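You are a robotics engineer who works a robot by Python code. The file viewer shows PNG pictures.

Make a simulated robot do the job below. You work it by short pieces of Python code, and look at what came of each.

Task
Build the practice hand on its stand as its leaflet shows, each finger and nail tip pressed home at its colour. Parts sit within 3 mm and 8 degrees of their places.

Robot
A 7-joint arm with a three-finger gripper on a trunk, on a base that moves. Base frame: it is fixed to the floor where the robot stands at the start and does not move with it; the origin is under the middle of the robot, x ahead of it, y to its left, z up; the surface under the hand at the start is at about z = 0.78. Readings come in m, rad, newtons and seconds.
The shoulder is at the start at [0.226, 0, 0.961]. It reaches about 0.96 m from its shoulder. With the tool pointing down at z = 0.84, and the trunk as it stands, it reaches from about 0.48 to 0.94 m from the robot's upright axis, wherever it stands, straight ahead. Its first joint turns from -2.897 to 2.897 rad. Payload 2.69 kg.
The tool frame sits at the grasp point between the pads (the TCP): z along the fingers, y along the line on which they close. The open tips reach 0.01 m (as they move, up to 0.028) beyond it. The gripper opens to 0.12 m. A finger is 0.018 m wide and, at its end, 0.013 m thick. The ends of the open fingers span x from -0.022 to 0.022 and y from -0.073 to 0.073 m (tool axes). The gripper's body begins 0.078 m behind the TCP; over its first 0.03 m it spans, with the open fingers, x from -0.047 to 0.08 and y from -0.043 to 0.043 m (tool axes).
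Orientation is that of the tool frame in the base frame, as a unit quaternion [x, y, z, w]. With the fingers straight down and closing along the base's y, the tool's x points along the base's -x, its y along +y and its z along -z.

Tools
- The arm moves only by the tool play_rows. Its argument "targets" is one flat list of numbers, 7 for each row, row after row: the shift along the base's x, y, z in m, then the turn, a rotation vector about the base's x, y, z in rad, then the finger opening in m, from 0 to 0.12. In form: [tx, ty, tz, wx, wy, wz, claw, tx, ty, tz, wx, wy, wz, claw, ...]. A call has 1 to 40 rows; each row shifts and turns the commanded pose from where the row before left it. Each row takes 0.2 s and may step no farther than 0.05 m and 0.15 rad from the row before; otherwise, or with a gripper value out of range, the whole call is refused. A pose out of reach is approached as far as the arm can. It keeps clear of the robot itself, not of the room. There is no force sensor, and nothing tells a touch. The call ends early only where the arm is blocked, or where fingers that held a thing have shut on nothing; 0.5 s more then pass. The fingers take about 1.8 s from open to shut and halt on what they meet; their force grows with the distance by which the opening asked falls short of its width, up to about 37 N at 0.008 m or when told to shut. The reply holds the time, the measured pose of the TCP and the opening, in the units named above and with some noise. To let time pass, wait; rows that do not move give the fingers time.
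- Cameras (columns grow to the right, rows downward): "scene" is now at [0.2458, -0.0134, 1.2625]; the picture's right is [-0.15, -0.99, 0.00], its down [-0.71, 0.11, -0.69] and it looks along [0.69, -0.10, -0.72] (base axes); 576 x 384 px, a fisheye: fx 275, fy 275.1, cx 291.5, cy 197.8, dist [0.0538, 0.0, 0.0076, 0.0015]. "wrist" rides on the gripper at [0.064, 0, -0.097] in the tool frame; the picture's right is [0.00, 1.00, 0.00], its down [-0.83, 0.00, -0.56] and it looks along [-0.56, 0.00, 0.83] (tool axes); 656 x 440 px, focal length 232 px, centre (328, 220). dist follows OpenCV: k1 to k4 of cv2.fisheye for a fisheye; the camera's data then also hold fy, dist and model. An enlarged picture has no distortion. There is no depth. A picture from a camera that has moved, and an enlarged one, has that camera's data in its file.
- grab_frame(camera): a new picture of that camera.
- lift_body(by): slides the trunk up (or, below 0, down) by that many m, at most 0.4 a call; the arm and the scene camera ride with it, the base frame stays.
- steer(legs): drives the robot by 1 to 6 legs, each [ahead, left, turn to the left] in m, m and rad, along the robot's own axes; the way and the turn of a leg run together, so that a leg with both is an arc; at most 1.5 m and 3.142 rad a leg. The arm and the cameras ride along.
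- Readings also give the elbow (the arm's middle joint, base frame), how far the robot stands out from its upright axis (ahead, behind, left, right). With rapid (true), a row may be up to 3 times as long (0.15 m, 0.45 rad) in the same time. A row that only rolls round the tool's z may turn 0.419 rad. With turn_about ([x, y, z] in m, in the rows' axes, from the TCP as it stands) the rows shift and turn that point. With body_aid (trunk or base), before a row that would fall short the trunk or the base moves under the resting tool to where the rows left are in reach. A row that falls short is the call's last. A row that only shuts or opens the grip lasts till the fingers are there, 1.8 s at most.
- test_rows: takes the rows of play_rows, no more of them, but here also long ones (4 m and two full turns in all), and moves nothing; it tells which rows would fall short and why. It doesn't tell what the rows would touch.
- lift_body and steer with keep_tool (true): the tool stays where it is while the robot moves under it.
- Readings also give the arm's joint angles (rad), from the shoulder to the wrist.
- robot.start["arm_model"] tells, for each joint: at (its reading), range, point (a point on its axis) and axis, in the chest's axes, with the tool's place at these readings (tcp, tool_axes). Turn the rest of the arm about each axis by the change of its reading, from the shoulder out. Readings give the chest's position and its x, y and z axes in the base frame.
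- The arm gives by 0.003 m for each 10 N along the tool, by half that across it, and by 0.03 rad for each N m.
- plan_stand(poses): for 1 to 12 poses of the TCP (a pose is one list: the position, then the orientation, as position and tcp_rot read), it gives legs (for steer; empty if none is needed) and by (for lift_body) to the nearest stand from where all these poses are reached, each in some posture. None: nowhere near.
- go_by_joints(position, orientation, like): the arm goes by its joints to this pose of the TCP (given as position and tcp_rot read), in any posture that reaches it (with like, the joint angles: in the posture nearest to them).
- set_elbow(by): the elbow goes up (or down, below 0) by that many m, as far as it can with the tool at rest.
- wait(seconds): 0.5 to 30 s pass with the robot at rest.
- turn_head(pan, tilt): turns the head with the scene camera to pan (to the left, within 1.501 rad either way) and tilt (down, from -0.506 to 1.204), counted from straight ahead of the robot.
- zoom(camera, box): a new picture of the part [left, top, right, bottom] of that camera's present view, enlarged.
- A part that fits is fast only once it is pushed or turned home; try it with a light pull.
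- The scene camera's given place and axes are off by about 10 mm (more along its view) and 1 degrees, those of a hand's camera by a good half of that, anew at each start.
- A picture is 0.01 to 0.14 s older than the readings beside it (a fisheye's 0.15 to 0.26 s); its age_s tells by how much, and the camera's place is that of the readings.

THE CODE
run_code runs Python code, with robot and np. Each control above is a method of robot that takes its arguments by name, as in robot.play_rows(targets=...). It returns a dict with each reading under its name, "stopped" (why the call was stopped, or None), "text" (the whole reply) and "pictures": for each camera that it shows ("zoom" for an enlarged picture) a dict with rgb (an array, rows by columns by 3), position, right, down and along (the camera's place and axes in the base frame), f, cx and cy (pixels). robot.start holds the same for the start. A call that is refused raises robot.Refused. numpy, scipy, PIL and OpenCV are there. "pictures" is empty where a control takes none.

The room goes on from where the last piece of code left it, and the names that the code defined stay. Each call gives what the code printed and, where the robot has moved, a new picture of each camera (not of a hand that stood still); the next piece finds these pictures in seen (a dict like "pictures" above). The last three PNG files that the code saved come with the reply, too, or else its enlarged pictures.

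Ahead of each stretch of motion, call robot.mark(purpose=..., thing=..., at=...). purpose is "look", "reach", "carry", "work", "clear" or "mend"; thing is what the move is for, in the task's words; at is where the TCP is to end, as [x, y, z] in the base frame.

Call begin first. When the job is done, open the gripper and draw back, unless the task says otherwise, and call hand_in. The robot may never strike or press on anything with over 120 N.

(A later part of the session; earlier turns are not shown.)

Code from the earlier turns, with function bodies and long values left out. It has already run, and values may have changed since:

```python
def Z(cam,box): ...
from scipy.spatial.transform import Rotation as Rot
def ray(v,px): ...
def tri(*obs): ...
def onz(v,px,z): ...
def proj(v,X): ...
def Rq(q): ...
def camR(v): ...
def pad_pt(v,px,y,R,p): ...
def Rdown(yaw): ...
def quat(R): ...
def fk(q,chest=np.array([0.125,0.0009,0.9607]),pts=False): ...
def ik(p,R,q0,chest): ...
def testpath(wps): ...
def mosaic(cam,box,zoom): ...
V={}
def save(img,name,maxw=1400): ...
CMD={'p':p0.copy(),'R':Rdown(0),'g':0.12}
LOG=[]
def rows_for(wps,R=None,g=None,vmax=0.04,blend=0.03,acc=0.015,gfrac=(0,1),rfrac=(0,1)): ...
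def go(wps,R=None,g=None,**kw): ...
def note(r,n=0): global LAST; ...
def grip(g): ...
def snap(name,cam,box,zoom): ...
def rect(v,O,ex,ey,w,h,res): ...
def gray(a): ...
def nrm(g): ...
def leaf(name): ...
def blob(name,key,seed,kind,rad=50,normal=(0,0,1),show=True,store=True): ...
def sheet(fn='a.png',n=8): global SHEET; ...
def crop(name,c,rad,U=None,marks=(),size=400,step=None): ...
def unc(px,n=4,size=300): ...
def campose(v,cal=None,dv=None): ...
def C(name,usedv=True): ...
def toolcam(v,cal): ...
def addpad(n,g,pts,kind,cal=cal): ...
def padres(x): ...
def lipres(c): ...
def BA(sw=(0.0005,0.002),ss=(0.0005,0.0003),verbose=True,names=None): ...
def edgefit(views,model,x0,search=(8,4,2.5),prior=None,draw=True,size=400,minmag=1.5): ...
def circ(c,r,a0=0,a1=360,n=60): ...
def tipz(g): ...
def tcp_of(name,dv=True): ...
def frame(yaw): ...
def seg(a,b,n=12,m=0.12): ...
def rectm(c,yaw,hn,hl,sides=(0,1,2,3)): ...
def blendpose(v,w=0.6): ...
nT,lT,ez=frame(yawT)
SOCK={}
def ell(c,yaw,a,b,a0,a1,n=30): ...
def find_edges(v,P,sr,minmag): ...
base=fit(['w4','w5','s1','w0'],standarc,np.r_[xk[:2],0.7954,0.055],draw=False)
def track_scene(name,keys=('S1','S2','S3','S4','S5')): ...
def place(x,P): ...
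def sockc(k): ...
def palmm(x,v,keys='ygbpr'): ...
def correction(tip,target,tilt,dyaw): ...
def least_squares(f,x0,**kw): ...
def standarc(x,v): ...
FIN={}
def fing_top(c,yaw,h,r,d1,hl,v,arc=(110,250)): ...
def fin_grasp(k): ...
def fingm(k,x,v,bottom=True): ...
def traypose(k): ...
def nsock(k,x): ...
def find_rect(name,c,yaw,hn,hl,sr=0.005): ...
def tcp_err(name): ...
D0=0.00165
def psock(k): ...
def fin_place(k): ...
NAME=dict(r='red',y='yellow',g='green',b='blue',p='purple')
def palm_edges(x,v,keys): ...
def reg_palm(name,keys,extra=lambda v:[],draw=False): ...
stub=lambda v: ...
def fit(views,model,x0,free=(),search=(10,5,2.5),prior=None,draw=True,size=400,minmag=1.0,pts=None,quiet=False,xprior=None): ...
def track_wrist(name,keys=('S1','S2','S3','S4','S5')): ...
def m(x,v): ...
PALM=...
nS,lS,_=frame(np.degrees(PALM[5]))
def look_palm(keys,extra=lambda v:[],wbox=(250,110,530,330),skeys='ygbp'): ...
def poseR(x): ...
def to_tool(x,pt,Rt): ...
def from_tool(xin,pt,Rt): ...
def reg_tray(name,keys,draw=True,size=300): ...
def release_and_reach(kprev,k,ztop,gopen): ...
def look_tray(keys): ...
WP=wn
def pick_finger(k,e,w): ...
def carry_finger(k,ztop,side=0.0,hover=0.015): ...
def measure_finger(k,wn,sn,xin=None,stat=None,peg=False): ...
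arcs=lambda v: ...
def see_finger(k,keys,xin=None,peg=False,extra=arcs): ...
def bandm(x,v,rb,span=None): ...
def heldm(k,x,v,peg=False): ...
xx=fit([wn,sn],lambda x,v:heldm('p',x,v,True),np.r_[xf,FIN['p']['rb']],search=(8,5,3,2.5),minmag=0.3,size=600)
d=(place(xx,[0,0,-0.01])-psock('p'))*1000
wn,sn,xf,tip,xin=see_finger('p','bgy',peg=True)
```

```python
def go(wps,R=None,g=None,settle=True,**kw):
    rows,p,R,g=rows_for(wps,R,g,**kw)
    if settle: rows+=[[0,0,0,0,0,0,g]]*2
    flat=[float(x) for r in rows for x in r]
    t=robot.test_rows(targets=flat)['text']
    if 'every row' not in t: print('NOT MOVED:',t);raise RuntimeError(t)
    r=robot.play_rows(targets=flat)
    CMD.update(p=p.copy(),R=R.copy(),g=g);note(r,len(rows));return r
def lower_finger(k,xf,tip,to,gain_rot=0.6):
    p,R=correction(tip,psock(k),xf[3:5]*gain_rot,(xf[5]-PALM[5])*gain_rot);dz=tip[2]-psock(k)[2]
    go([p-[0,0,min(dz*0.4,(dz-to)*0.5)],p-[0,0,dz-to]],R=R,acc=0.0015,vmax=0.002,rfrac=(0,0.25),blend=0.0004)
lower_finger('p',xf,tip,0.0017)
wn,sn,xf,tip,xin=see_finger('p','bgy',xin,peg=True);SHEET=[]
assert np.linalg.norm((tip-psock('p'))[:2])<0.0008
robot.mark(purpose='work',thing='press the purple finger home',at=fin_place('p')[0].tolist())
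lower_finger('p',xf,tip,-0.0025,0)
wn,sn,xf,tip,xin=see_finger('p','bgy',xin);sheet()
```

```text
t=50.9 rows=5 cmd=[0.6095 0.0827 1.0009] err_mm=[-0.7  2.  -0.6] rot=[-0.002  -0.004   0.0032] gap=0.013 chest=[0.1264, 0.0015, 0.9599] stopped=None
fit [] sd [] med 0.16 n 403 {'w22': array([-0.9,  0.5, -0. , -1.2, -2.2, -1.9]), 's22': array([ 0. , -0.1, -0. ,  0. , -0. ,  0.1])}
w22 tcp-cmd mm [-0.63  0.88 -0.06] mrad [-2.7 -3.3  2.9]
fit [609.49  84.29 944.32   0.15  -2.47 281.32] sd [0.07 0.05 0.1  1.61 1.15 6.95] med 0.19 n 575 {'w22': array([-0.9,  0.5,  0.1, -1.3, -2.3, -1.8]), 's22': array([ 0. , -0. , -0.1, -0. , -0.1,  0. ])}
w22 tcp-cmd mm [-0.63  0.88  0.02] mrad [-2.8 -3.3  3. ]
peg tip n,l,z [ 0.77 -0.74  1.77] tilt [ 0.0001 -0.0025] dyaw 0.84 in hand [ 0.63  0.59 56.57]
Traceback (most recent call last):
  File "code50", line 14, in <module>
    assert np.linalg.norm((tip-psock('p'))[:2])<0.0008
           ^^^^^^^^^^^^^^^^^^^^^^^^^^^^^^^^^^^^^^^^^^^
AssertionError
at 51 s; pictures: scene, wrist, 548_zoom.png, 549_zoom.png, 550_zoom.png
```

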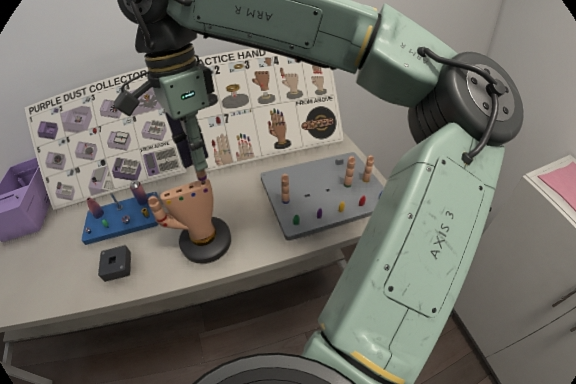

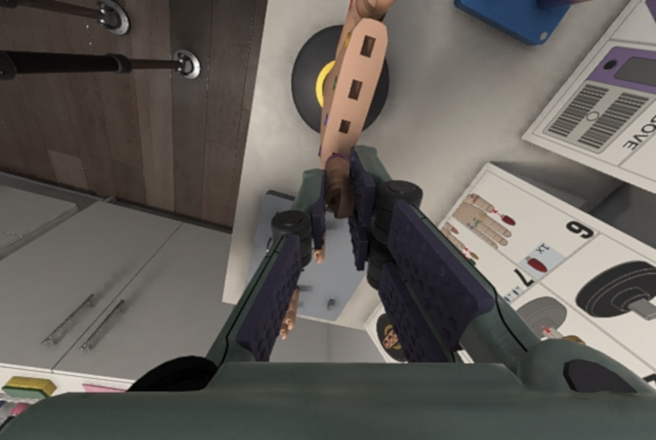

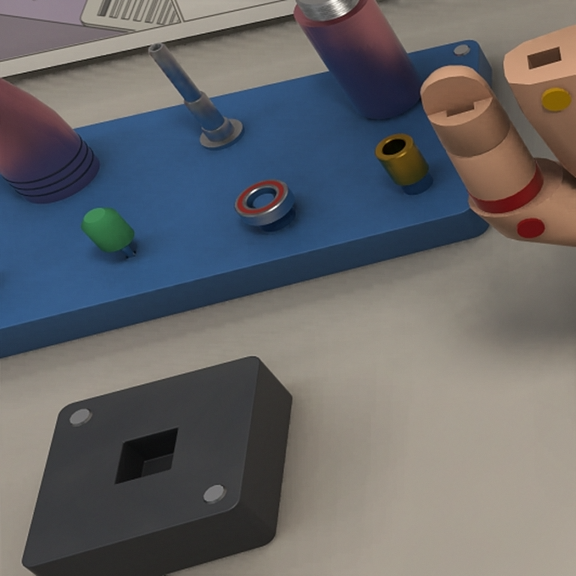

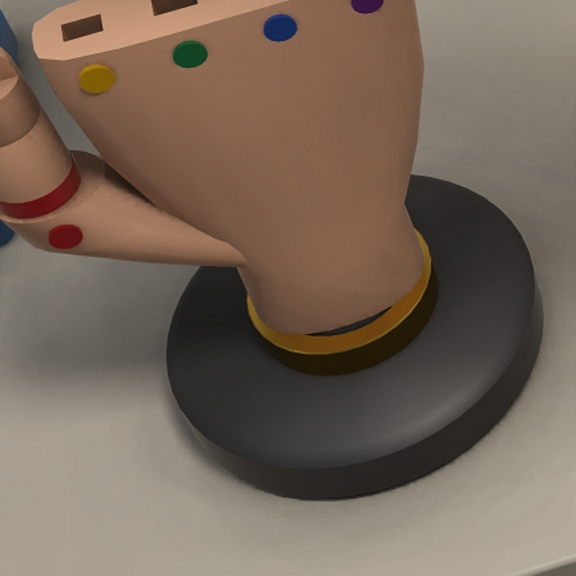

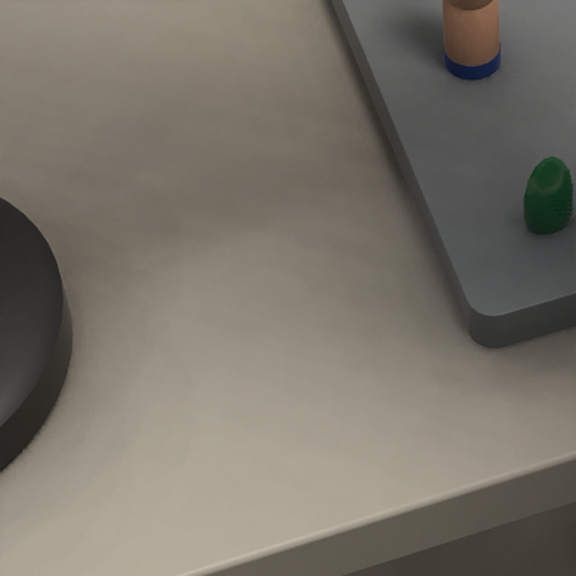

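```python
def nudge(tip,target,to,gain=0.8):
    d=(target-tip)*gain;dz=tip[2]-target[2];p=CMD['p']+np.r_[d[:2],0]
    if to>0: return go([p-[0,0,dz-to]],acc=0.0015,vmax=0.002)
    return go([p-[0,0,max(dz,0)*0.3],p-[0,0,dz-to]],acc=0.0008,vmax=0.002,blend=0.0002)
nudge(tip,psock('p'),0.0008)
wn,sn,xf,tip,xin=see_finger('p','bgy',xin,peg=True);sheet()
```

```text
t=51.6 rows=3 cmd=[0.6088 0.0832 0.9999] err_mm=[-0.1  0.3  1.9] rot=[-0.002  -0.004   0.0032] gap=0.013 chest=[0.1264, 0.0015, 0.9599] stopped=None
fit [] sd [] med 0.16 n 403 {'w23': array([ 0.3,  0.8,  0.3, -0.6, -3. , -2. ]), 's23': array([ 0. , -0.1, -0. ,  0. , -0. ,  0.1])}
w23 tcp-cmd mm [0.06 0.85 0.29] mrad [-3.  -3.3  3.1]
fit [609.41  84.67 943.83  -1.08  -2.66 278.24] sd [0.07 0.05 0.1  1.57 1.16 7.73] med 0.19 n 573 {'w23': array([ 0.3,  0.8,  0.4, -0.7, -3. , -1.9]), 's23': array([ 0. , -0. , -0.1, -0. , -0.1,  0. ])}
w23 tcp-cmd mm [0.06 0.86 0.38] mrad [-3.2 -3.4  3.1]
peg tip n,l,z [ 0.78 -0.36  1.29] tilt [-0.0011 -0.0027] dyaw 0.67 in hand [ 0.66  0.56 56.45]
at 52 s; pictures: scene, wrist, a.png
```

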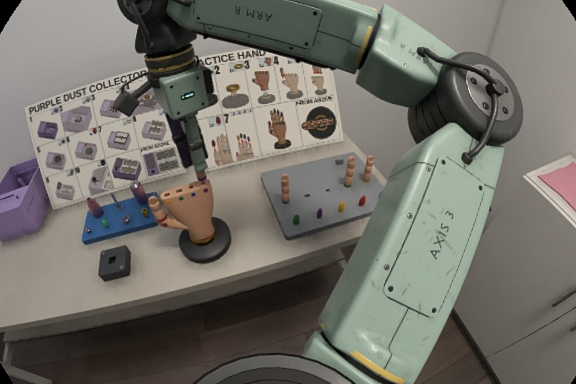

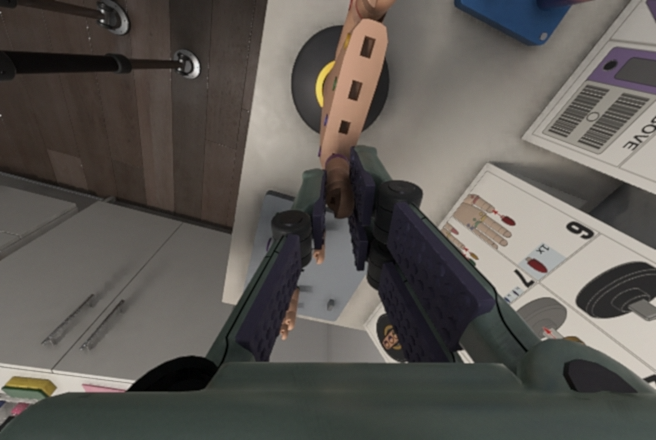

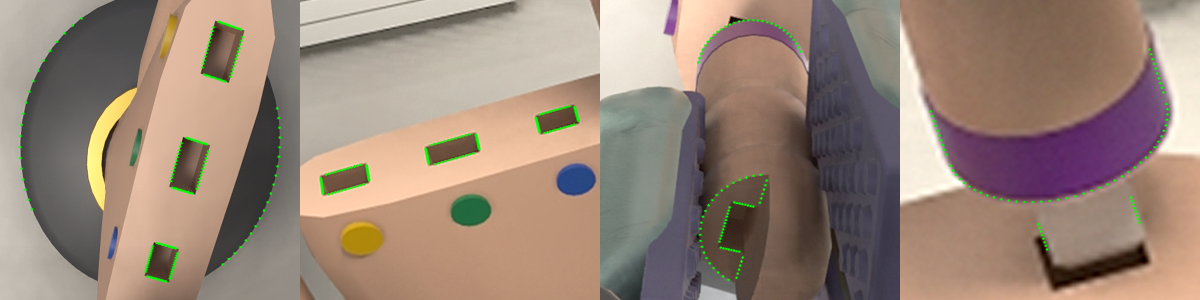

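```python
nudge(tip,psock('p'),0.0007,1.0)
wn,sn,xf,tip,xin=see_finger('p','bgy',xin,peg=True);sheet()
for r_,c_ in LOG[-14:]: print(r_['time'],r_['joint angles'],c_['p'],r_['position'])
```

```text
t=52.3 rows=3 cmd=[0.6079 0.0833 0.9993] err_mm=[-0.4  0.2  1. ] rot=[-0.002  -0.004   0.0032] gap=0.013 chest=[0.1264, 0.0015, 0.9599] stopped=None
fit [] sd [] med 0.16 n 403 {'w24': array([-0.5,  0.6,  0.4, -1.8, -2.3, -2.4]), 's24': array([-0.1, -0.1,  0. , -0. , -0.1,  0.1])}
w24 tcp-cmd mm [-0.2   0.84  0.86] mrad [-2.8 -3.3  3.1]
fit [608.29  84.77 943.81  -1.94  -2.52 279.69] sd [0.07 0.05 0.1  1.65 1.13 8.  ] med 0.19 n 573 {'w24': array([-0.5,  0.6,  0.4, -1.9, -2.4, -2.3]), 's24': array([-0.1, -0. , -0.1, -0. , -0.1,  0. ])}
w24 tcp-cmd mm [-0.2   0.85  0.93] mrad [-2.9 -3.3  3.2]
peg tip n,l,z [-0.27  0.02  1.26] tilt [-0.0019 -0.0025] dyaw 0.75 in hand [ 0.62  0.54 56.44]
35.0 [0.637, 1.944, -1.183, 1.967, -1.07, 1.752, -0.735] [0.5837 0.1745 0.951 ] [0.5828, 0.1748, 0.9507]
35.7 [0.644, 1.941, -1.19, 1.984, -1.082, 1.742, -0.723] [0.5842 0.1726 0.9456] [0.5831, 0.1738, 0.9451]
36.8 [0.644, 1.934, -1.199, 1.993, -1.091, 1.733, -0.721] [0.5846 0.1722 0.9395] [0.5836, 0.1735, 0.9388]
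38.0 [0.644, 1.927, -1.21, 2.0, -1.1, 1.726, -0.719] [0.5846 0.1722 0.929 ] [0.5831, 0.1734, 0.9347]
39.0 [0.646, 1.927, -1.206, 2.0, -1.098, 1.726, -0.719] [0.5846 0.1722 0.9365] [0.5831, 0.1733, 0.9348]
39.8 [0.648, 1.929, -1.204, 1.997, -1.096, 1.731, -0.723] [0.5846 0.1722 0.9365] [0.5853, 0.1718, 0.9369]
43.5 [1.241, 1.782, -1.372, 1.747, -1.325, 1.726, -1.475] [ 0.6938 -0.1667  0.871 ] [0.6925, -0.1666, 0.8714]
44.6 [1.246, 1.756, -1.401, 1.766, -1.354, 1.7, -1.471] [ 0.6941 -0.1675  0.8511] [0.692, -0.1665, 0.8503]
45.5 [1.246, 1.756, -1.401, 1.766, -1.354, 1.7, -1.471] [ 0.6941 -0.1675  0.8511] [0.692, -0.1666, 0.8502]
49.3 [0.871, 2.016, -1.105, 1.883, -0.984, 1.831, -0.901] [0.6086 0.0835 1.0049] [0.6081, 0.0858, 1.0051]
49.8 [0.871, 2.016, -1.105, 1.881, -0.984, 1.831, -0.901] [0.6086 0.0835 1.0049] [0.6081, 0.0856, 1.0053]
50.9 [0.876, 2.012, -1.108, 1.892, -0.995, 1.82, -0.894] [0.6095 0.0827 1.0009] [0.6088, 0.0847, 1.0003]
51.6 [0.876, 2.012, -1.11, 1.894, -0.997, 1.82, -0.894] [0.6088 0.0832 0.9999] [0.6087, 0.0835, 1.0018]
52.3 [0.878, 2.012, -1.108, 1.897, -0.995, 1.819, -0.892] [0.6079 0.0833 0.9993] [0.6075, 0.0835, 1.0003]
at 52 s; pictures: scene, wrist, a.png
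```

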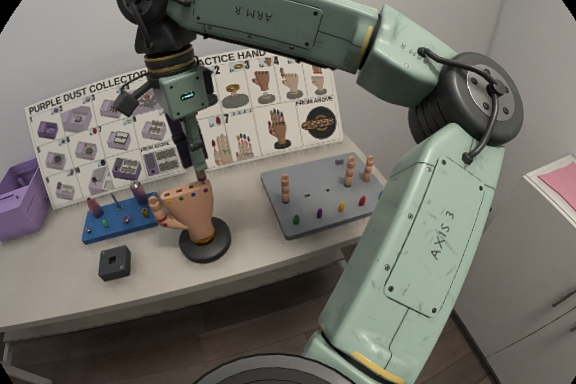

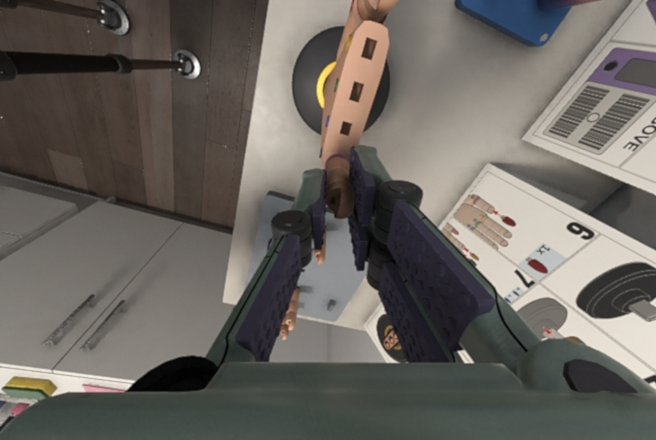

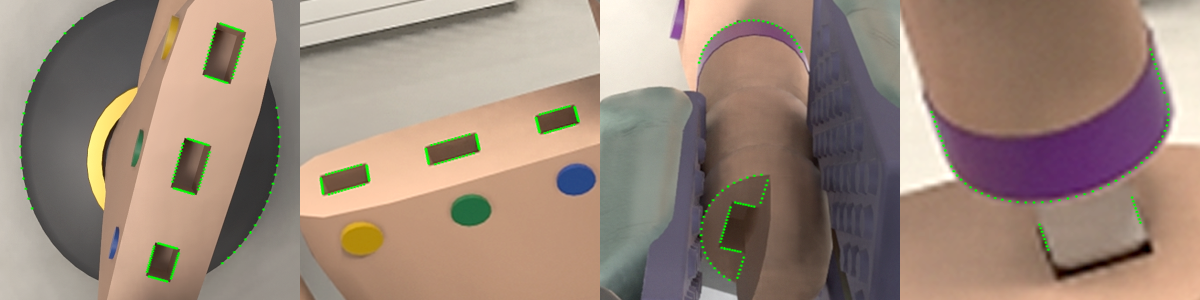

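```python
def press_and_pull(k,keys,xf,xin,extra=arcs):
    rest=xf[2]-psock(k)[2];zs=CMD['p'][2]-rest;a=CMD['p'].copy()
    r1=go([[a[0],a[1],zs-0.0045]],acc=0.002,vmax=0.003,settle=False)
    robot.mark(purpose='work',thing=f'light pull on the {NAME[k]} finger',at=[a[0],a[1],zs])
    r2=go([[a[0],a[1],r1['position'][2]+0.0027]],acc=0.002,vmax=0.003)
    global SHEET;SHEET=[]
    return see_finger(k,keys,xin,extra=extra)
robot.mark(purpose='work',thing='press the purple finger home',at=fin_place('p')[0].tolist())
nudge(tip,psock('p'),-0.0025,0.5)
wn,sn,xf,tip,xin=see_finger('p','bgy',xin)
if tip[2]-psock('p')[2]<-0.0012:
    wn,sn,xf,tip,xin=press_and_pull('p','bgy',xf,xin)
sheet()
```

```text
t=53.6 rows=6 cmd=[0.6081 0.0833 0.9956] err_mm=[-1.2  1.3  1. ] rot=[-0.002  -0.004   0.0032] gap=0.013 chest=[0.1264, 0.0015, 0.9599] stopped=None
fit [] sd [] med 0.17 n 403 {'w25': array([-0.4,  1.2, -0.5, -1. , -1.4, -2. ]), 's25': array([-0. , -0.1, -0. ,  0. , -0. ,  0.1])}
w25 tcp-cmd mm [-0.31  0.86  0.42] mrad [-2.9 -3.2  2.9]
fit [608.36  84.86 939.58  -0.18  -3.14 275.72] sd [0.07 0.05 0.11 1.56 1.17 8.38] med 0.19 n 559 {'w25': array([-0.4,  1.2, -0.4, -1.1, -1.4, -1.9]), 's25': array([-0. , -0. , -0.1, -0. , -0.1,  0. ])}
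w25 tcp-cmd mm [-0.32  0.86  0.5 ] mrad [-3.  -3.2  3. ]
peg tip n,l,z [-0.17  0.1  -2.96] tilt [-0.0002 -0.0031] dyaw 0.52 in hand [ 0.64  0.61 56.48]
t=54.8 rows=5 cmd=[0.6081 0.0833 0.984 ] err_mm=[-0.4  1.5  4.7] rot=[-0.002  -0.004   0.0004] gap=0.013 chest=[0.1252, 0.0001, 0.9602] stopped=None
t=56.1 rows=6 cmd=[0.6081 0.0833 0.9914] err_mm=[-0.3  1.6 -2.7] rot=[-0.0037 -0.003   0.0004] gap=0.013 chest=[0.1264, -0.0003, 0.9604] stopped=None
fit [] sd [] med 0.18 n 403 {'w26': array([ 0. , -0.2, -0.6, -1.4, -0.8, -2.6]), 's26': array([ 0. , -0. , -0.2, -0. , -0.1,  0.1])}
w26 tcp-cmd mm [-0.1   0.93 -1.98] mrad [-3.1 -2.3  1.8]
fit [608.4   84.89 932.93   1.22   2.51 274.26] sd [0.07 0.05 0.11 1.64 1.18 7.46] med 0.2 n 559 {'w26': array([ 0. , -0.2, -0.6, -1.6, -0.8, -2.4]), 's26': array([ 0. ,  0. , -0.3, -0.1, -0.1,  0. ])}
w26 tcp-cmd mm [-0.11  0.93 -1.89] mrad [-3.3 -2.3  1.9]
peg tip n,l,z [-0.17  0.16 -9.62] tilt [0.0012 0.0025] dyaw 0.44 in hand [ 0.68  0.5  56.58]
at 56 s; pictures: scene, wrist, a.png
```

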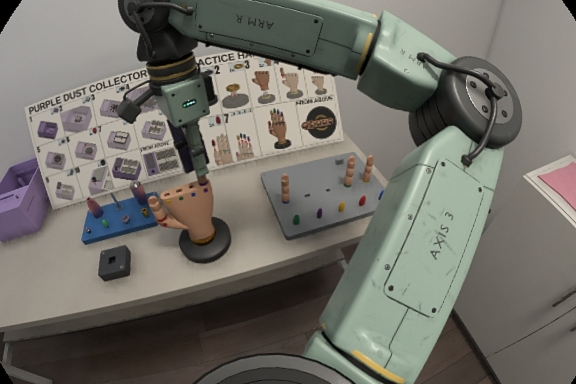

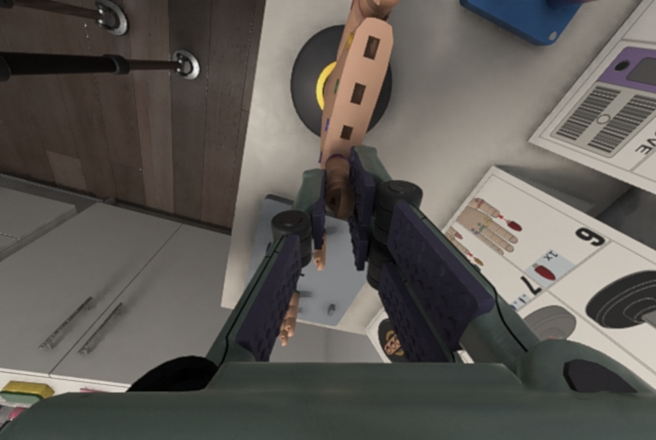

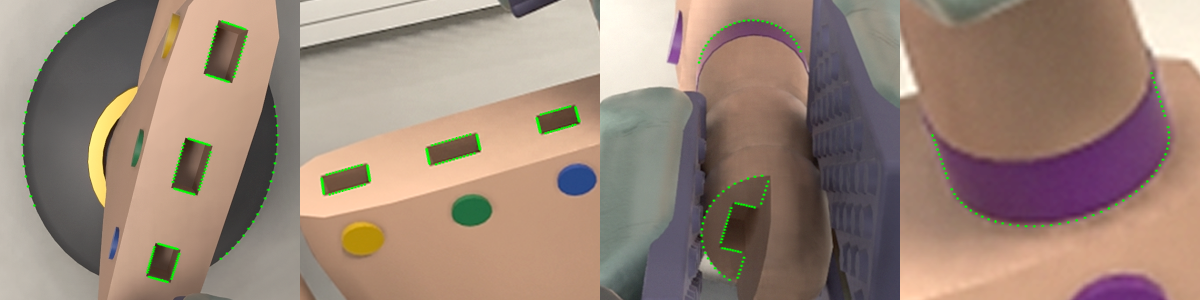

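```python
FPOS={'p':xf.copy()}
release_and_reach('p','b',1.035,0.024)
wn,e,w=look_tray('b');sheet();WB=wn;save(V[wn]['rgb'][:,:650],'b.png',400)
```

```text
t=56.7 rows=1 cmd=[0.6081 0.0833 0.9914] err_mm=[-1.3  2.1  1.1] rot=[-0.0037 -0.003   0.0004] gap=0.0237 chest=[0.1263, -0.0004, 0.9606] stopped=None
t=59.4 rows=13 cmd=[ 0.6747 -0.0643  0.8892] err_mm=[-1.1  0.6 -0. ] rot=[ 0.0017 -0.0011 -0.001 ] gap=0.034 chest=[0.1262, -0.0004, 0.9606] stopped=None
fit [] sd [] med 0.29 n 78 {'w27': array([-0.4,  0.9, -0.7, -2.5, -1.6, -0.1])}
w27 tcp-cmd mm [ 0.05  0.3  -0.15] mrad [-0.3 -5.   2.6]
at 59 s; pictures: scene, wrist, a.png, b.png
```

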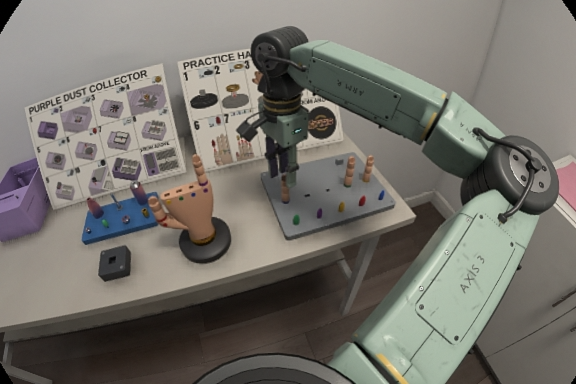

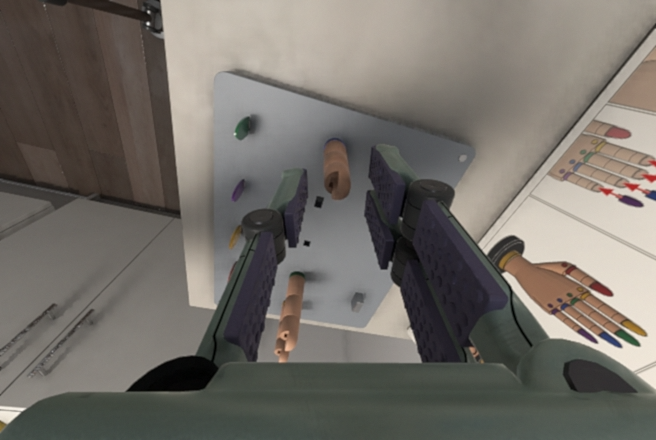

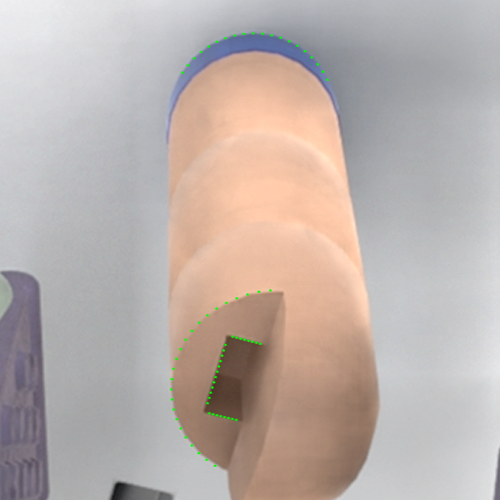

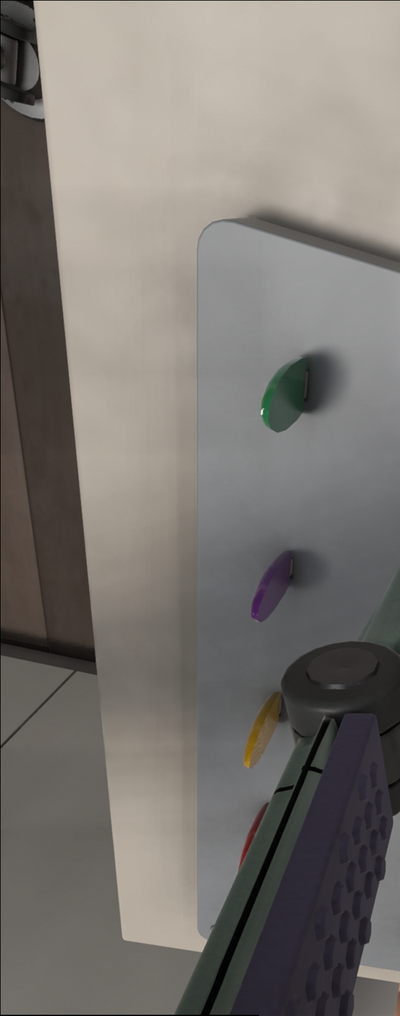

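```python
def carry_finger(k,hover=0.013):
    q,R=fin_place(k);a=CMD['p'].copy()
    robot.mark(purpose='carry',thing=NAME[k]+' finger',at=q.tolist())
    q=q+[0.0004,-0.0013,0]
    go([[a[0],a[1],q[2]+0.0],q+0.04*nS+0.04*ez,q+0.032*ez,q+hover*ez],R=R,blend=0.07,acc=0.006,vmax=0.04,rfrac=(0.2,0.75))
def pick_finger(k,e,w):
    p,R=fin_grasp(k)
    go([p-e],R=Rot.from_rotvec(-0.5*w).as_matrix()@R,acc=0.005,settle=False)
    r=grip(0.004)
    assert abs(r['finger_gap']-(2*FIN[k]['r']-0.001))<0.002
pick_finger('b',e,w)
carry_finger('b')
wn,sn,xf,tip,xin=see_finger('b','gy',peg=True);sheet()
```

```text
t=60.4 rows=3 cmd=[ 0.6747 -0.0646  0.8694] err_mm=[0.6 1.8 0.1] rot=[ 0.0015 -0.0036  0.0002] gap=0.034 chest=[0.1262, -0.0004, 0.9606] stopped=None
t=61.6 rows=1 cmd=[ 0.6747 -0.0646  0.8694] err_mm=[0.6 1.7 0.2] rot=[0.002  0.0009 0.0002] gap=0.0142 chest=[0.1262, -0.0004, 0.9606] stopped=None
t=65.1 rows=17 cmd=[0.6027 0.1045 1.0211] err_mm=[-0.7  0.4  0.4] rot=[ 0.0035 -0.002  -0.0004] gap=0.0142 chest=[0.1265, -0.0004, 0.9608] stopped=None
fit [] sd [] med 0.14 n 315 {'w28': array([-0.7,  0. , -0.2, -0.9, -2.1, -3. ]), 's28': array([-0. , -0.1,  0. ,  0. , -0. ,  0.1])}
w28 tcp-cmd mm [-0.51  0.65  0.78] mrad [ 2.6 -2.3  0.4]
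fit [603.08 105.31 946.77  -1.26  -0.72 260.64] sd [0.09 0.05 0.11 1.35 0.99 6.94] med 0.19 n 487 {'w28': array([-0.7, -0.1,  0.1, -0.8, -1.8, -1.4]), 's28': array([-0. , -0.1, -0. , -0. , -0.1,  0. ])}
w28 tcp-cmd mm [-0.46  0.65  0.98] mrad [ 2.7 -2.1  2. ]
peg tip n,l,z [ 0.1  -0.81  4.21] tilt [-0.0013 -0.0007] dyaw -0.34 in hand [-0.36  0.55 75.27]
at 65 s; pictures: scene, wrist, a.png
```

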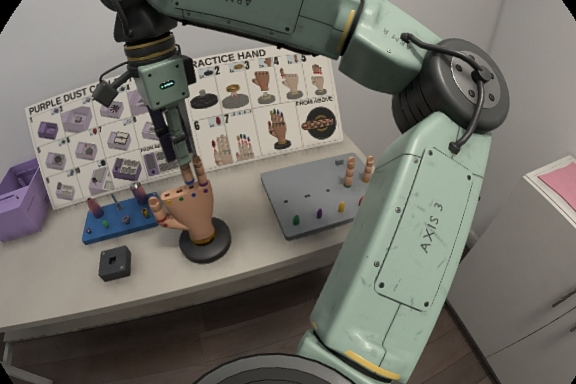

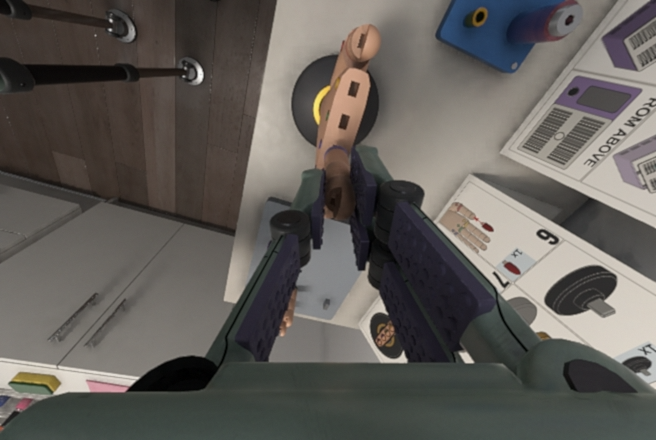

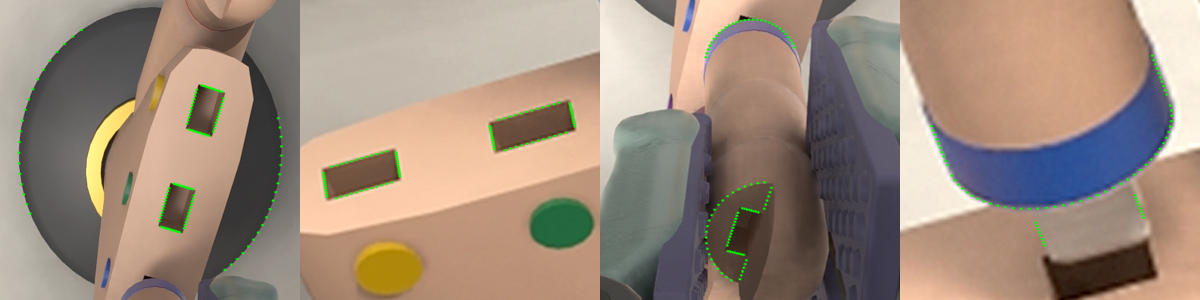

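```python
def insert_finger(k,keys,xf,tip,xin,extra=arcs):
    global SHEET
    for to in (0.0016,0.001,0.0008):
        if np.abs([(tip-psock(k))@nS,(tip-psock(k))@lS]).max()<0.00045 and tip[2]-psock(k)[2]<0.003: break
        nudge(tip,psock(k),min(to,tip[2]-psock(k)[2]),0.9)
        SHEET=[];wn,sn,xf,tip,xin=see_finger(k,keys,xin,peg=True,extra=extra)
    if np.linalg.norm((tip-psock(k))[:2])<0.0007:
        robot.mark(purpose='work',thing=f'press the {NAME[k]} finger home',at=fin_place(k)[0].tolist())
        nudge(tip,psock(k),-0.0025,0.6)
        SHEET=[];wn,sn,xf,tip,xin=see_finger(k,keys,xin,extra=extra)
        if tip[2]-psock(k)[2]<-0.0012:
            wn,sn,xf,tip,xin=press_and_pull(k,keys,xf,xin,extra)
    sheet();return wn,sn,xf,tip,xin
wn,sn,xf,tip,xin=insert_finger('b','gy',xf,tip,xin)
```

```text
t=66.0 rows=4 cmd=[0.6025 0.1052 1.0184] err_mm=[0.  0.7 0.7] rot=[ 0.0052 -0.003  -0.0004] gap=0.0142 chest=[0.1265, -0.0004, 0.9608] stopped=None
fit [] sd [] med 0.13 n 317 {'w29': array([-1.4, -0. ,  0.5, -0.1, -1.2, -2.8]), 's29': array([-0.1, -0.1,  0. , -0. , -0.1,  0.1])}
w29 tcp-cmd mm [-1.32  0.28  0.91] mrad [ 2.5 -2.8  1.2]
fit [601.99 105.58 944.24  -1.63  -1.41 256.69] sd [0.07 0.05 0.1  1.33 0.91 6.32] med 0.19 n 489 {'w29': array([-1.4, -0. ,  0.7, -0.2, -1.2, -2.7]), 's29': array([-0.2, -0. ,  0. , -0. , -0.1,  0. ])}
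w29 tcp-cmd mm [-1.33  0.28  1.07] mrad [ 2.5 -2.8  1.4]
peg tip n,l,z [-0.88 -0.27  1.68] tilt [-0.0016 -0.0014] dyaw -0.57 in hand [-0.38  0.54 75.28]
t=66.7 rows=3 cmd=[0.6032 0.1056 1.0178] err_mm=[-1.3 -0.6  0.9] rot=[ 0.0052 -0.003  -0.0004] gap=0.0142 chest=[0.1265, -0.0004, 0.9608] stopped=None
fit [] sd [] med 0.14 n 315 {'w30': array([-1.5,  0.7,  0.7,  0.8, -2.2, -2.4]), 's30': array([-0. , -0.1, -0. ,  0. , -0. ,  0.1])}
w30 tcp-cmd mm [-0.82  0.71  0.52] mrad [ 2.3 -2.8  1.1]
fit [603.18 106.48 943.21  -1.6   -1.47 252.25] sd [0.07 0.04 0.1  1.27 0.9  6.11] med 0.17 n 488 {'w30': array([-1.5,  0.7,  0.9,  0.8, -2.2, -2.4]), 's30': array([-0. , -0. , -0. , -0. , -0.1,  0. ])}
w30 tcp-cmd mm [-0.83  0.72  0.64] mrad [ 2.3 -2.8  1.2]
peg tip n,l,z [0.51 0.29 0.65] tilt [-0.0016 -0.0015] dyaw -0.82 in hand [-0.34  0.55 75.2 ]
t=67.4 rows=3 cmd=[0.6028 0.1052 1.0178] err_mm=[-1.  -0.2  0.9] rot=[ 0.0052 -0.003  -0.0004] gap=0.0142 chest=[0.1265, -0.0004, 0.9608] stopped=None
fit [] sd [] med 0.14 n 315 {'w31': array([-1.4,  0.7,  0.8,  1. , -2.4, -2.4]), 's31': array([-0.1, -0.1,  0. , -0. , -0.1,  0.1])}
w31 tcp-cmd mm [-0.52  1.06  0.55] mrad [ 2.5 -2.9  1.2]
fit [603.11 106.47 943.26  -1.48  -1.68 252.73] sd [0.07 0.04 0.1  1.29 0.9  6.14] med 0.18 n 489 {'w31': array([-1.4,  0.7,  0.9,  1. , -2.4, -2.3]), 's31': array([-0.2, -0. ,  0. , -0. , -0.1,  0. ])}
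w31 tcp-cmd mm [-0.53  1.06  0.68] mrad [ 2.4 -2.9  1.3]
peg tip n,l,z [0.44 0.29 0.7 ] tilt [-0.0015 -0.0017] dyaw -0.8 in hand [-0.34  0.54 75.19]
t=68.7 rows=6 cmd=[0.6026 0.105  1.0146] err_mm=[0.3 1.2 0.8] rot=[ 0.0062 -0.0013 -0.0004] gap=0.0142 chest=[0.1265, -0.0004, 0.9608] stopped=None
fit [] sd [] med 0.13 n 315 {'w32': array([-0.4,  0.5,  0.5,  0.2, -1.7, -1.9]), 's32': array([-0.1, -0.1,  0. , -0. , -0.1,  0.1])}
w32 tcp-cmd mm [-0.6   0.56  0.59] mrad [ 3.5 -2.3  1.5]
fit [602.78 105.83 940.12  -0.13  -0.94 251.3 ] sd [0.07 0.05 0.11 1.29 0.9  6.09] med 0.17 n 473 {'w32': array([-0.4,  0.5,  0.7,  0.1, -1.7, -1.8]), 's32': array([-0.1,  0. ,  0. , -0.1, -0.1,  0. ])}
w32 tcp-cmd mm [-0.61  0.57  0.74] mrad [ 3.5 -2.4  1.5]
peg tip n,l,z [-0.05 -0.22 -2.44] tilt [-0.0001 -0.0009] dyaw -0.88 in hand [-0.33  0.55 75.19]
t=70.0 rows=5 cmd=[0.6026 0.105  1.0025] err_mm=[0.2 1.2 5.6] rot=[ 0.0052 -0.003   0.0023] gap=0.0142 chest=[0.126, -0.0006, 0.9611] stopped=None
t=71.3 rows=6 cmd=[0.6026 0.105  1.0108] err_mm=[ 0.5  1.3 -2.7] rot=[ 0.0045 -0.0003 -0.0004] gap=0.0142 chest=[0.1268, -0.0003, 0.9606] stopped=None
fit [] sd [] med 0.14 n 315 {'w33': array([-1.2, -0.5, -0.4, -0.1, -1.9, -2.1]), 's33': array([-0.1, -0. , -0.1, -0. , -0.1,  0.1])}
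w33 tcp-cmd mm [-0.58  0.82 -2.69] mrad [ 3.1 -1.5  0.7]
fit [602.71 106.08 932.99  -0.11   0.85 256.47] sd [0.07 0.04 0.1  1.28 0.93 6.65] med 0.18 n 470 {'w33': array([-1.2, -0.5, -0.3, -0.2, -1.9, -2. ]), 's33': array([-0.1,  0. , -0.1, -0.1, -0.1,  0.1])}
w33 tcp-cmd mm [-0.59  0.83 -2.56] mrad [ 3.  -1.6  0.8]
peg tip n,l,z [-0.07  0.05 -9.57] tilt [-0.0001  0.0008] dyaw -0.58 in hand [-0.28  0.54 75.26]
at 71 s; pictures: scene, wrist, a.png
```

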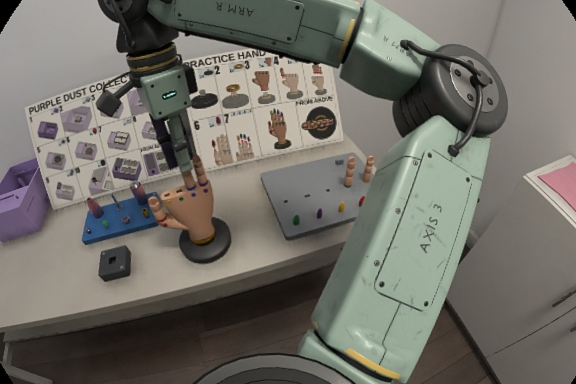

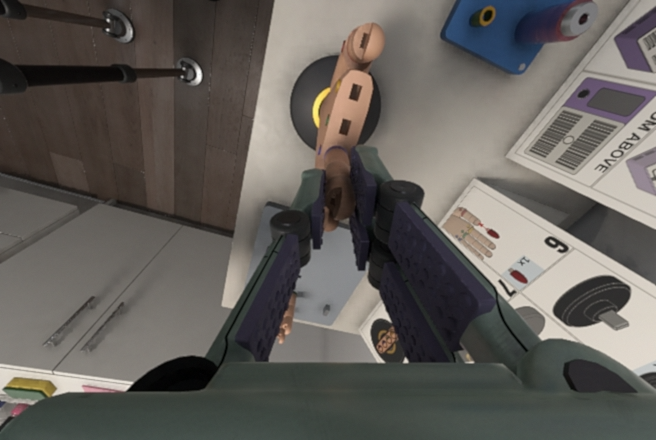

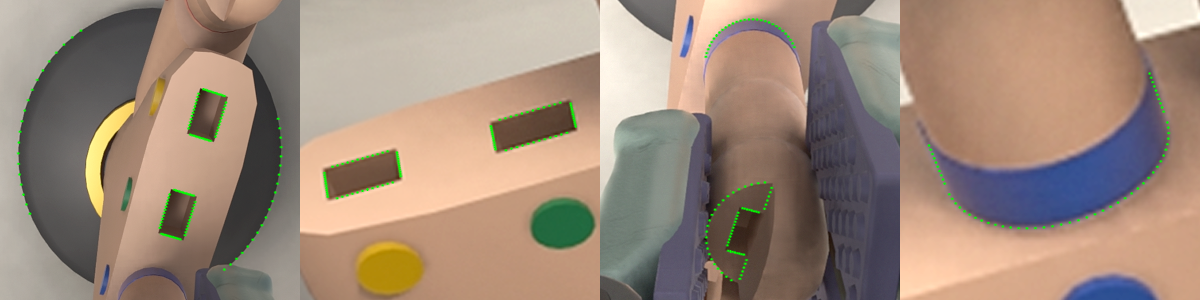

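```python
FPOS['b']=xf.copy()
def topm(k,x,v):
    F=FIN[k];return fingm(k,x,v,False)
def seated(k): return np.r_[psock(k)+[0,0,0.0002],0,0,PALM[5]]
FPOS['r']=fit([wn,'w28',sn],lambda x,v:topm('r',x,v)+(bandm(x,v,FIN['r']['rb']) if v['cam']=='scene' else []),seated('r'),search=(6,3,2.5),minmag=0.4,size=300)
print((FPOS['r']-seated('r'))*1000);sheet('c.png')
release_and_reach('b','g',1.055,0.024)
wn,e,w=look_tray('gy');sheet();WG=wn
```

```text
fit [584.1  174.85 884.72   3.79  -0.63 263.47] sd [0.1  0.07 0.06 1.87 2.49 7.9 ] med 0.17 n 215 {}
[ 0.0766  0.1758  0.1215  3.7867 -0.6267 -3.1606]
t=72.0 rows=1 cmd=[0.6026 0.105  1.0108] err_mm=[-0.4  0.9  1. ] rot=[ 0.0062 -0.0013 -0.0004] gap=0.0242 chest=[0.1265, -0.0004, 0.9608] stopped=None
t=75.6 rows=18 cmd=[ 0.7035 -0.2179  0.8953] err_mm=[-1.8  1.3  0.8] rot=[-0.0023  0.0038 -0.001 ] gap=0.0332 chest=[0.1265, -0.0004, 0.9605] stopped=None
fit [] sd [] med 0.18 n 130 {'w34': array([-0.1,  0.5, -1.3, -4. , -0.7, -2.1])}
w34 tcp-cmd mm [-0.29  0.52 -1.25] mrad [-4.9  0.9  0.4]
at 76 s; pictures: scene, wrist, c.png, a.png
```

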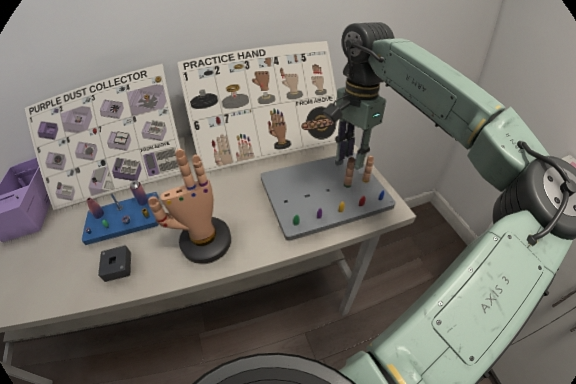

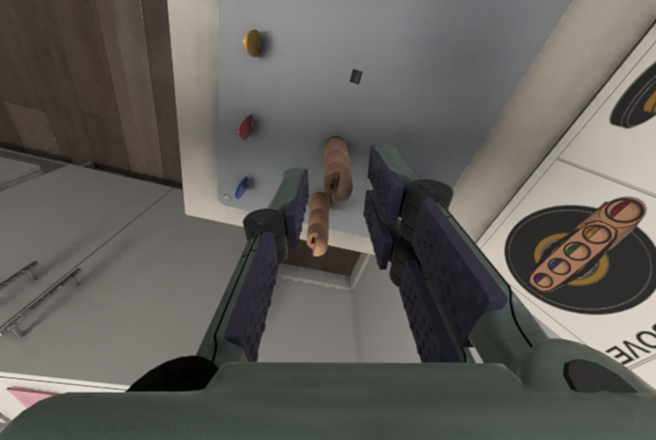

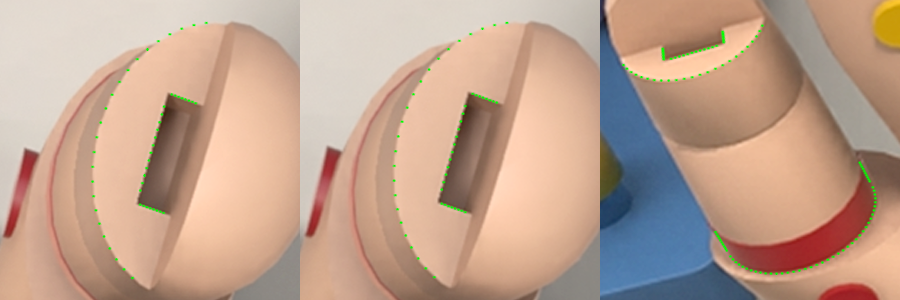

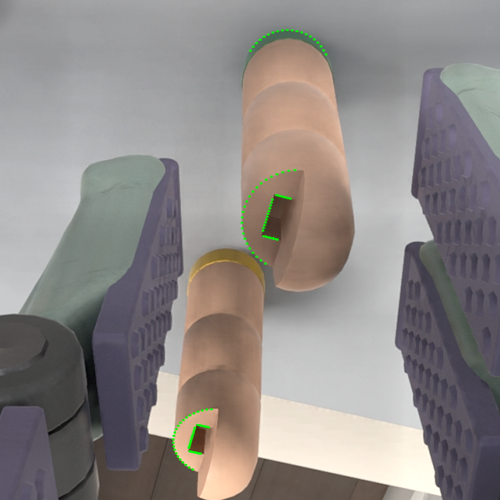

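```python
pick_finger('g',e*[0.6,0.6,0.3],w)
carry_finger('g',0.012)
arcs_t=lambda v:arcs(v)+topm('r',FPOS['r'],v)
wn,sn,xf,tip,xin=see_finger('g','y',peg=True,extra=arcs_t);sheet()
```

```text
t=76.7 rows=3 cmd=[ 0.7037 -0.2182  0.8757] err_mm=[0.  1.4 0.2] rot=[0.0047 0.0006 0.0019] gap=0.0332 chest=[0.1265, -0.0004, 0.9605] stopped=None
t=77.6 rows=1 cmd=[ 0.7037 -0.2182  0.8757] err_mm=[0.  1.4 0.1] rot=[0.0047 0.0006 0.0019] gap=0.0155 chest=[0.1265, -0.0004, 0.9605] stopped=None
t=81.9 rows=21 cmd=[0.5969 0.1258 1.0262] err_mm=[-0.7  0.4 -1.1] rot=[-0.0017  0.001   0.0023] gap=0.0155 chest=[0.1249, 0.0007, 0.9596] stopped=None
fit [] sd [] med 0.11 n 268 {'w35': array([-0.3,  1.1,  0.7, -0.9, -1.1, -2. ]), 's35': array([-0. , -0.1,  0. ,  0. , -0.1,  0.1])}
w35 tcp-cmd mm [-1.52  1.01 -0.09] mrad [-1.6  0.4  1.7]
fit [595.5  125.89 945.09 -13.71  10.3  242.29] sd [0.07 0.06 0.11 1.51 0.86 6.12] med 0.18 n 433 {'w35': array([-0.3,  1.1,  0.7, -0.9, -1.1, -2. ]), 's35': array([-0.1, -0.1,  0. , -0. , -0.1,  0.1])}
w35 tcp-cmd mm [-1.52  1.01 -0.07] mrad [-1.6  0.5  1.8]
peg tip n,l,z [-1.93 -1.09  2.52] tilt [-0.0137  0.0103] dyaw -1.39 in hand [-0.7  -0.28 81.  ]
at 82 s; pictures: scene, wrist, a.png
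```

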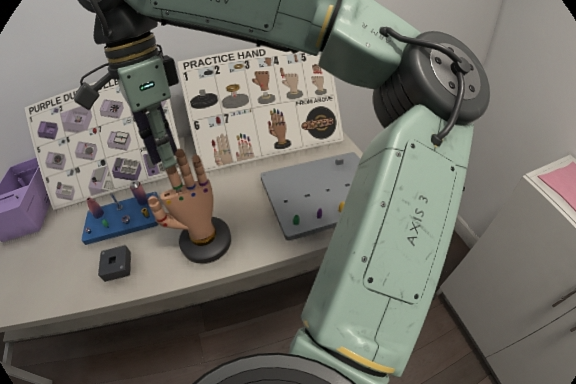

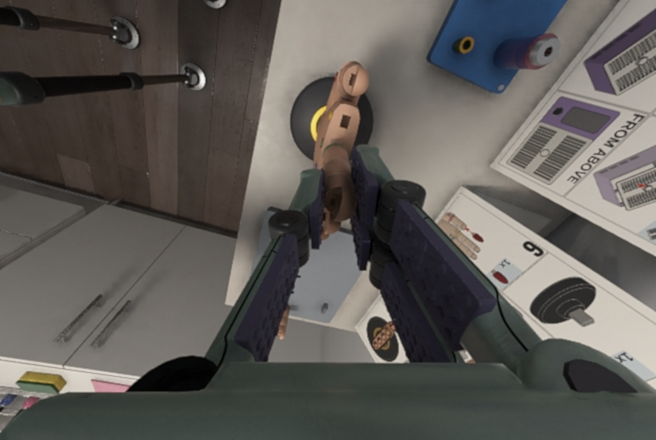

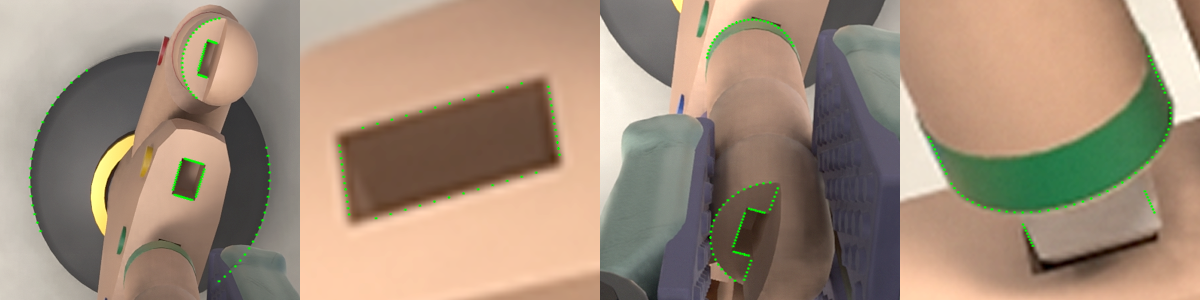

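```python
def insert_finger(k,keys,xf,tip,xin,extra=arcs):
    global SHEET
    T=psock(k);off=lambda:np.abs([(tip-T)@nS,(tip-T)@lS]).max()
    p,R=correction(tip,T,xf[3:5]*0.9,(xf[5]-PALM[5])*0.6);est=[p[:2]]
    for to in (0.0015,0.001,0.0009):
        if off()<0.0006 and tip[2]-T[2]<0.003: break
        go([np.r_[np.average(est,0,np.arange(len(est))+1),CMD['p'][2]-max(0,tip[2]-T[2]-to)]],R=R,acc=0.0015,vmax=0.002)
        SHEET=[];wn,sn,xf,tip,xin=see_finger(k,keys,xin,peg=True,extra=extra);est.append((CMD['p']+T-tip)[:2])
    if off()<0.0007:
        robot.mark(purpose='work',thing=f'press the {NAME[k]} finger home',at=fin_place(k)[0].tolist())
        nudge(tip,T,-0.0025,0.7)
        SHEET=[];wn,sn,xf,tip,xin=see_finger(k,keys,xin,extra=extra)
        if tip[2]-T[2]<-0.0012:
            wn,sn,xf,tip,xin=press_and_pull(k,keys,xf,xin,extra)
    sheet();return wn,sn,xf,tip,xin
wn,sn,xf,tip,xin=insert_finger('g','y',xf,tip,xin,arcs_t)
```

```text
t=82.6 rows=3 cmd=[0.5977 0.1262 1.0251] err_mm=[-1.4  1.9 -1.2] rot=[0.0032 0.0003 0.0056] gap=0.0155 chest=[0.1249, 0.0008, 0.9596] stopped=None
fit [] sd [] med 0.11 n 268 {'w36': array([-0.6,  0.3, -0. ,  1.2,  0.1, -0.4]), 's36': array([-0. , -0.2, -0. ,  0.1, -0. ,  0.1])}
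w36 tcp-cmd mm [-1.02  1.27  0.  ] mrad [ 3.3 -2.   5.1]
fit [597.73 127.94 943.87   4.35  -0.81 261.12] sd [0.07 0.06 0.11 1.47 0.85 6.93] med 0.16 n 437 {'w36': array([-0.6,  0.3, -0. ,  1.3,  0.1, -0.4]), 's36': array([-0. , -0.1, -0. ,  0. , -0.1,  0. ])}
w36 tcp-cmd mm [-1.01  1.25  0.  ] mrad [ 3.4 -2.   5.1]
peg tip n,l,z [0.91 0.44 1.3 ] tilt [ 0.0043 -0.0008] dyaw -0.32 in hand [-0.78 -0.3  81.27]
t=83.3 rows=3 cmd=[0.5972 0.1258 1.0248] err_mm=[-0.9  2.2 -0.8] rot=[0.0042 0.0021 0.0039] gap=0.0155 chest=[0.1249, 0.0007, 0.9596] stopped=None
fit [] sd [] med 0.11 n 268 {'w37': array([-0.6,  0.6,  0.1,  0.8,  0.4, -0.4]), 's37': array([-0.2, -0.1,  0. ,  0. , -0.1,  0.1])}
w37 tcp-cmd mm [-0.65  1.76  0.42] mrad [ 2.4 -1.5  4.8]
fit [597.58 127.96 943.97   4.08  -0.82 266.73] sd [0.07 0.06 0.11 1.43 0.86 6.41] med 0.16 n 440 {'w37': array([-0.6,  0.6,  0.2,  0.9,  0.4, -0.4]), 's37': array([-0.2, -0.1,  0. , -0. , -0.1,  0.1])}
w37 tcp-cmd mm [-0.65  1.75  0.43] mrad [ 2.5 -1.5  4.8]
peg tip n,l,z [0.77 0.5  1.4 ] tilt [ 0.0041 -0.0008] dyaw 0.01 in hand [-0.76 -0.25 81.3 ]
t=84.0 rows=3 cmd=[0.5969 0.1254 1.0243] err_mm=[-1.2  1.3 -0.2] rot=[0.0042 0.0021 0.0039] gap=0.0155 chest=[0.1249, 0.0007, 0.9596] stopped=None
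fit [] sd [] med 0.11 n 267 {'w38': array([-0.5,  0.7,  0.5,  0.5, -2. , -1.6]), 's38': array([-0.1, -0.1,  0. ,  0. , -0.1,  0.1])}
w38 tcp-cmd mm [-1.41  1.26 -0.23] mrad [ 2.6 -1.5  4.4]
fit [596.49 127.08 942.92   2.98  -0.69 265.26] sd [0.07 0.06 0.11 1.49 0.84 6.4 ] med 0.18 n 436 {'w38': array([-0.5,  0.6,  0.5,  0.5, -2. , -1.5]), 's38': array([-0.1, -0.1,  0. , -0. , -0.1,  0.1])}
w38 tcp-cmd mm [-1.41  1.25 -0.18] mrad [ 2.6 -1.5  4.5]
peg tip n,l,z [-0.52 -0.07  0.35] tilt [ 0.003  -0.0007] dyaw -0.08 in hand [-0.79 -0.29 81.23]
t=85.1 rows=5 cmd=[0.5972 0.1256 1.0215] err_mm=[-1.7  1.   0.4] rot=[0.0042 0.0021 0.0039] gap=0.0155 chest=[0.1249, 0.0007, 0.9596] stopped=None
fit [] sd [] med 0.1 n 269 {'w39': array([-0.5,  0.9,  0.1, -0.3, -1.6, -2.2]), 's39': array([-0. , -0.1,  0. ,  0. , -0.1,  0.1])}
w39 tcp-cmd mm [-1.78  1.15  0.06] mrad [ 2.5 -1.4  4.6]
fit [596.48 127.19 940.32   4.45  -0.99 261.72] sd [0.07 0.06 0.11 1.45 0.87 6.68] med 0.17 n 428 {'w39': array([-0.5,  0.8,  0.2, -0.2, -1.5, -2.2]), 's39': array([-0.1, -0. ,  0. , -0. , -0.1,  0.1])}
w39 tcp-cmd mm [-1.77  1.13  0.1 ] mrad [ 2.6 -1.3  4.6]
peg tip n,l,z [-0.49  0.05 -2.25] tilt [ 0.0045 -0.001 ] dyaw -0.28 in hand [-0.74 -0.21 81.26]
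t=86.3 rows=5 cmd=[0.5972 0.1256 1.0092] err_mm=[-0.6  2.3  6.1] rot=[0.0032 0.0003 0.0039] gap=0.0155 chest=[0.1245, 0.0006, 0.9599] stopped=None
t=87.6 rows=6 cmd=[0.5972 0.1256 1.018 ] err_mm=[-0.2  2.3 -2.7] rot=[0.0025 0.003  0.0012] gap=0.0155 chest=[0.1252, 0.0008, 0.9594] stopped=None
fit [] sd [] med 0.13 n 266 {'w40': array([-0.3,  0.1, -1. , -0.1, -0.8, -1.1]), 's40': array([-0.1, -0.1, -0.1, -0. , -0.1,  0.1])}
w40 tcp-cmd mm [-1.3   1.49 -3.63] mrad [1.4 1.1 4.6]
fit [596.73 127.29 932.95   1.58   2.53 266.96] sd [0.07 0.06 0.12 1.53 0.84 7.22] med 0.18 n 422 {'w40': array([-0.3,  0.1, -1. , -0.2, -0.8, -1. ]), 's40': array([-0.2, -0. , -0.1, -0.1, -0.2,  0.1])}
w40 tcp-cmd mm [-1.3   1.49 -3.56] mrad [1.3 1.1 4.7]
peg tip n,l,z [-0.26  0.06 -9.62] tilt [0.0016 0.0025] dyaw 0.02 in hand [-0.86 -0.32 81.49]
at 88 s; pictures: scene, wrist, a.png
```

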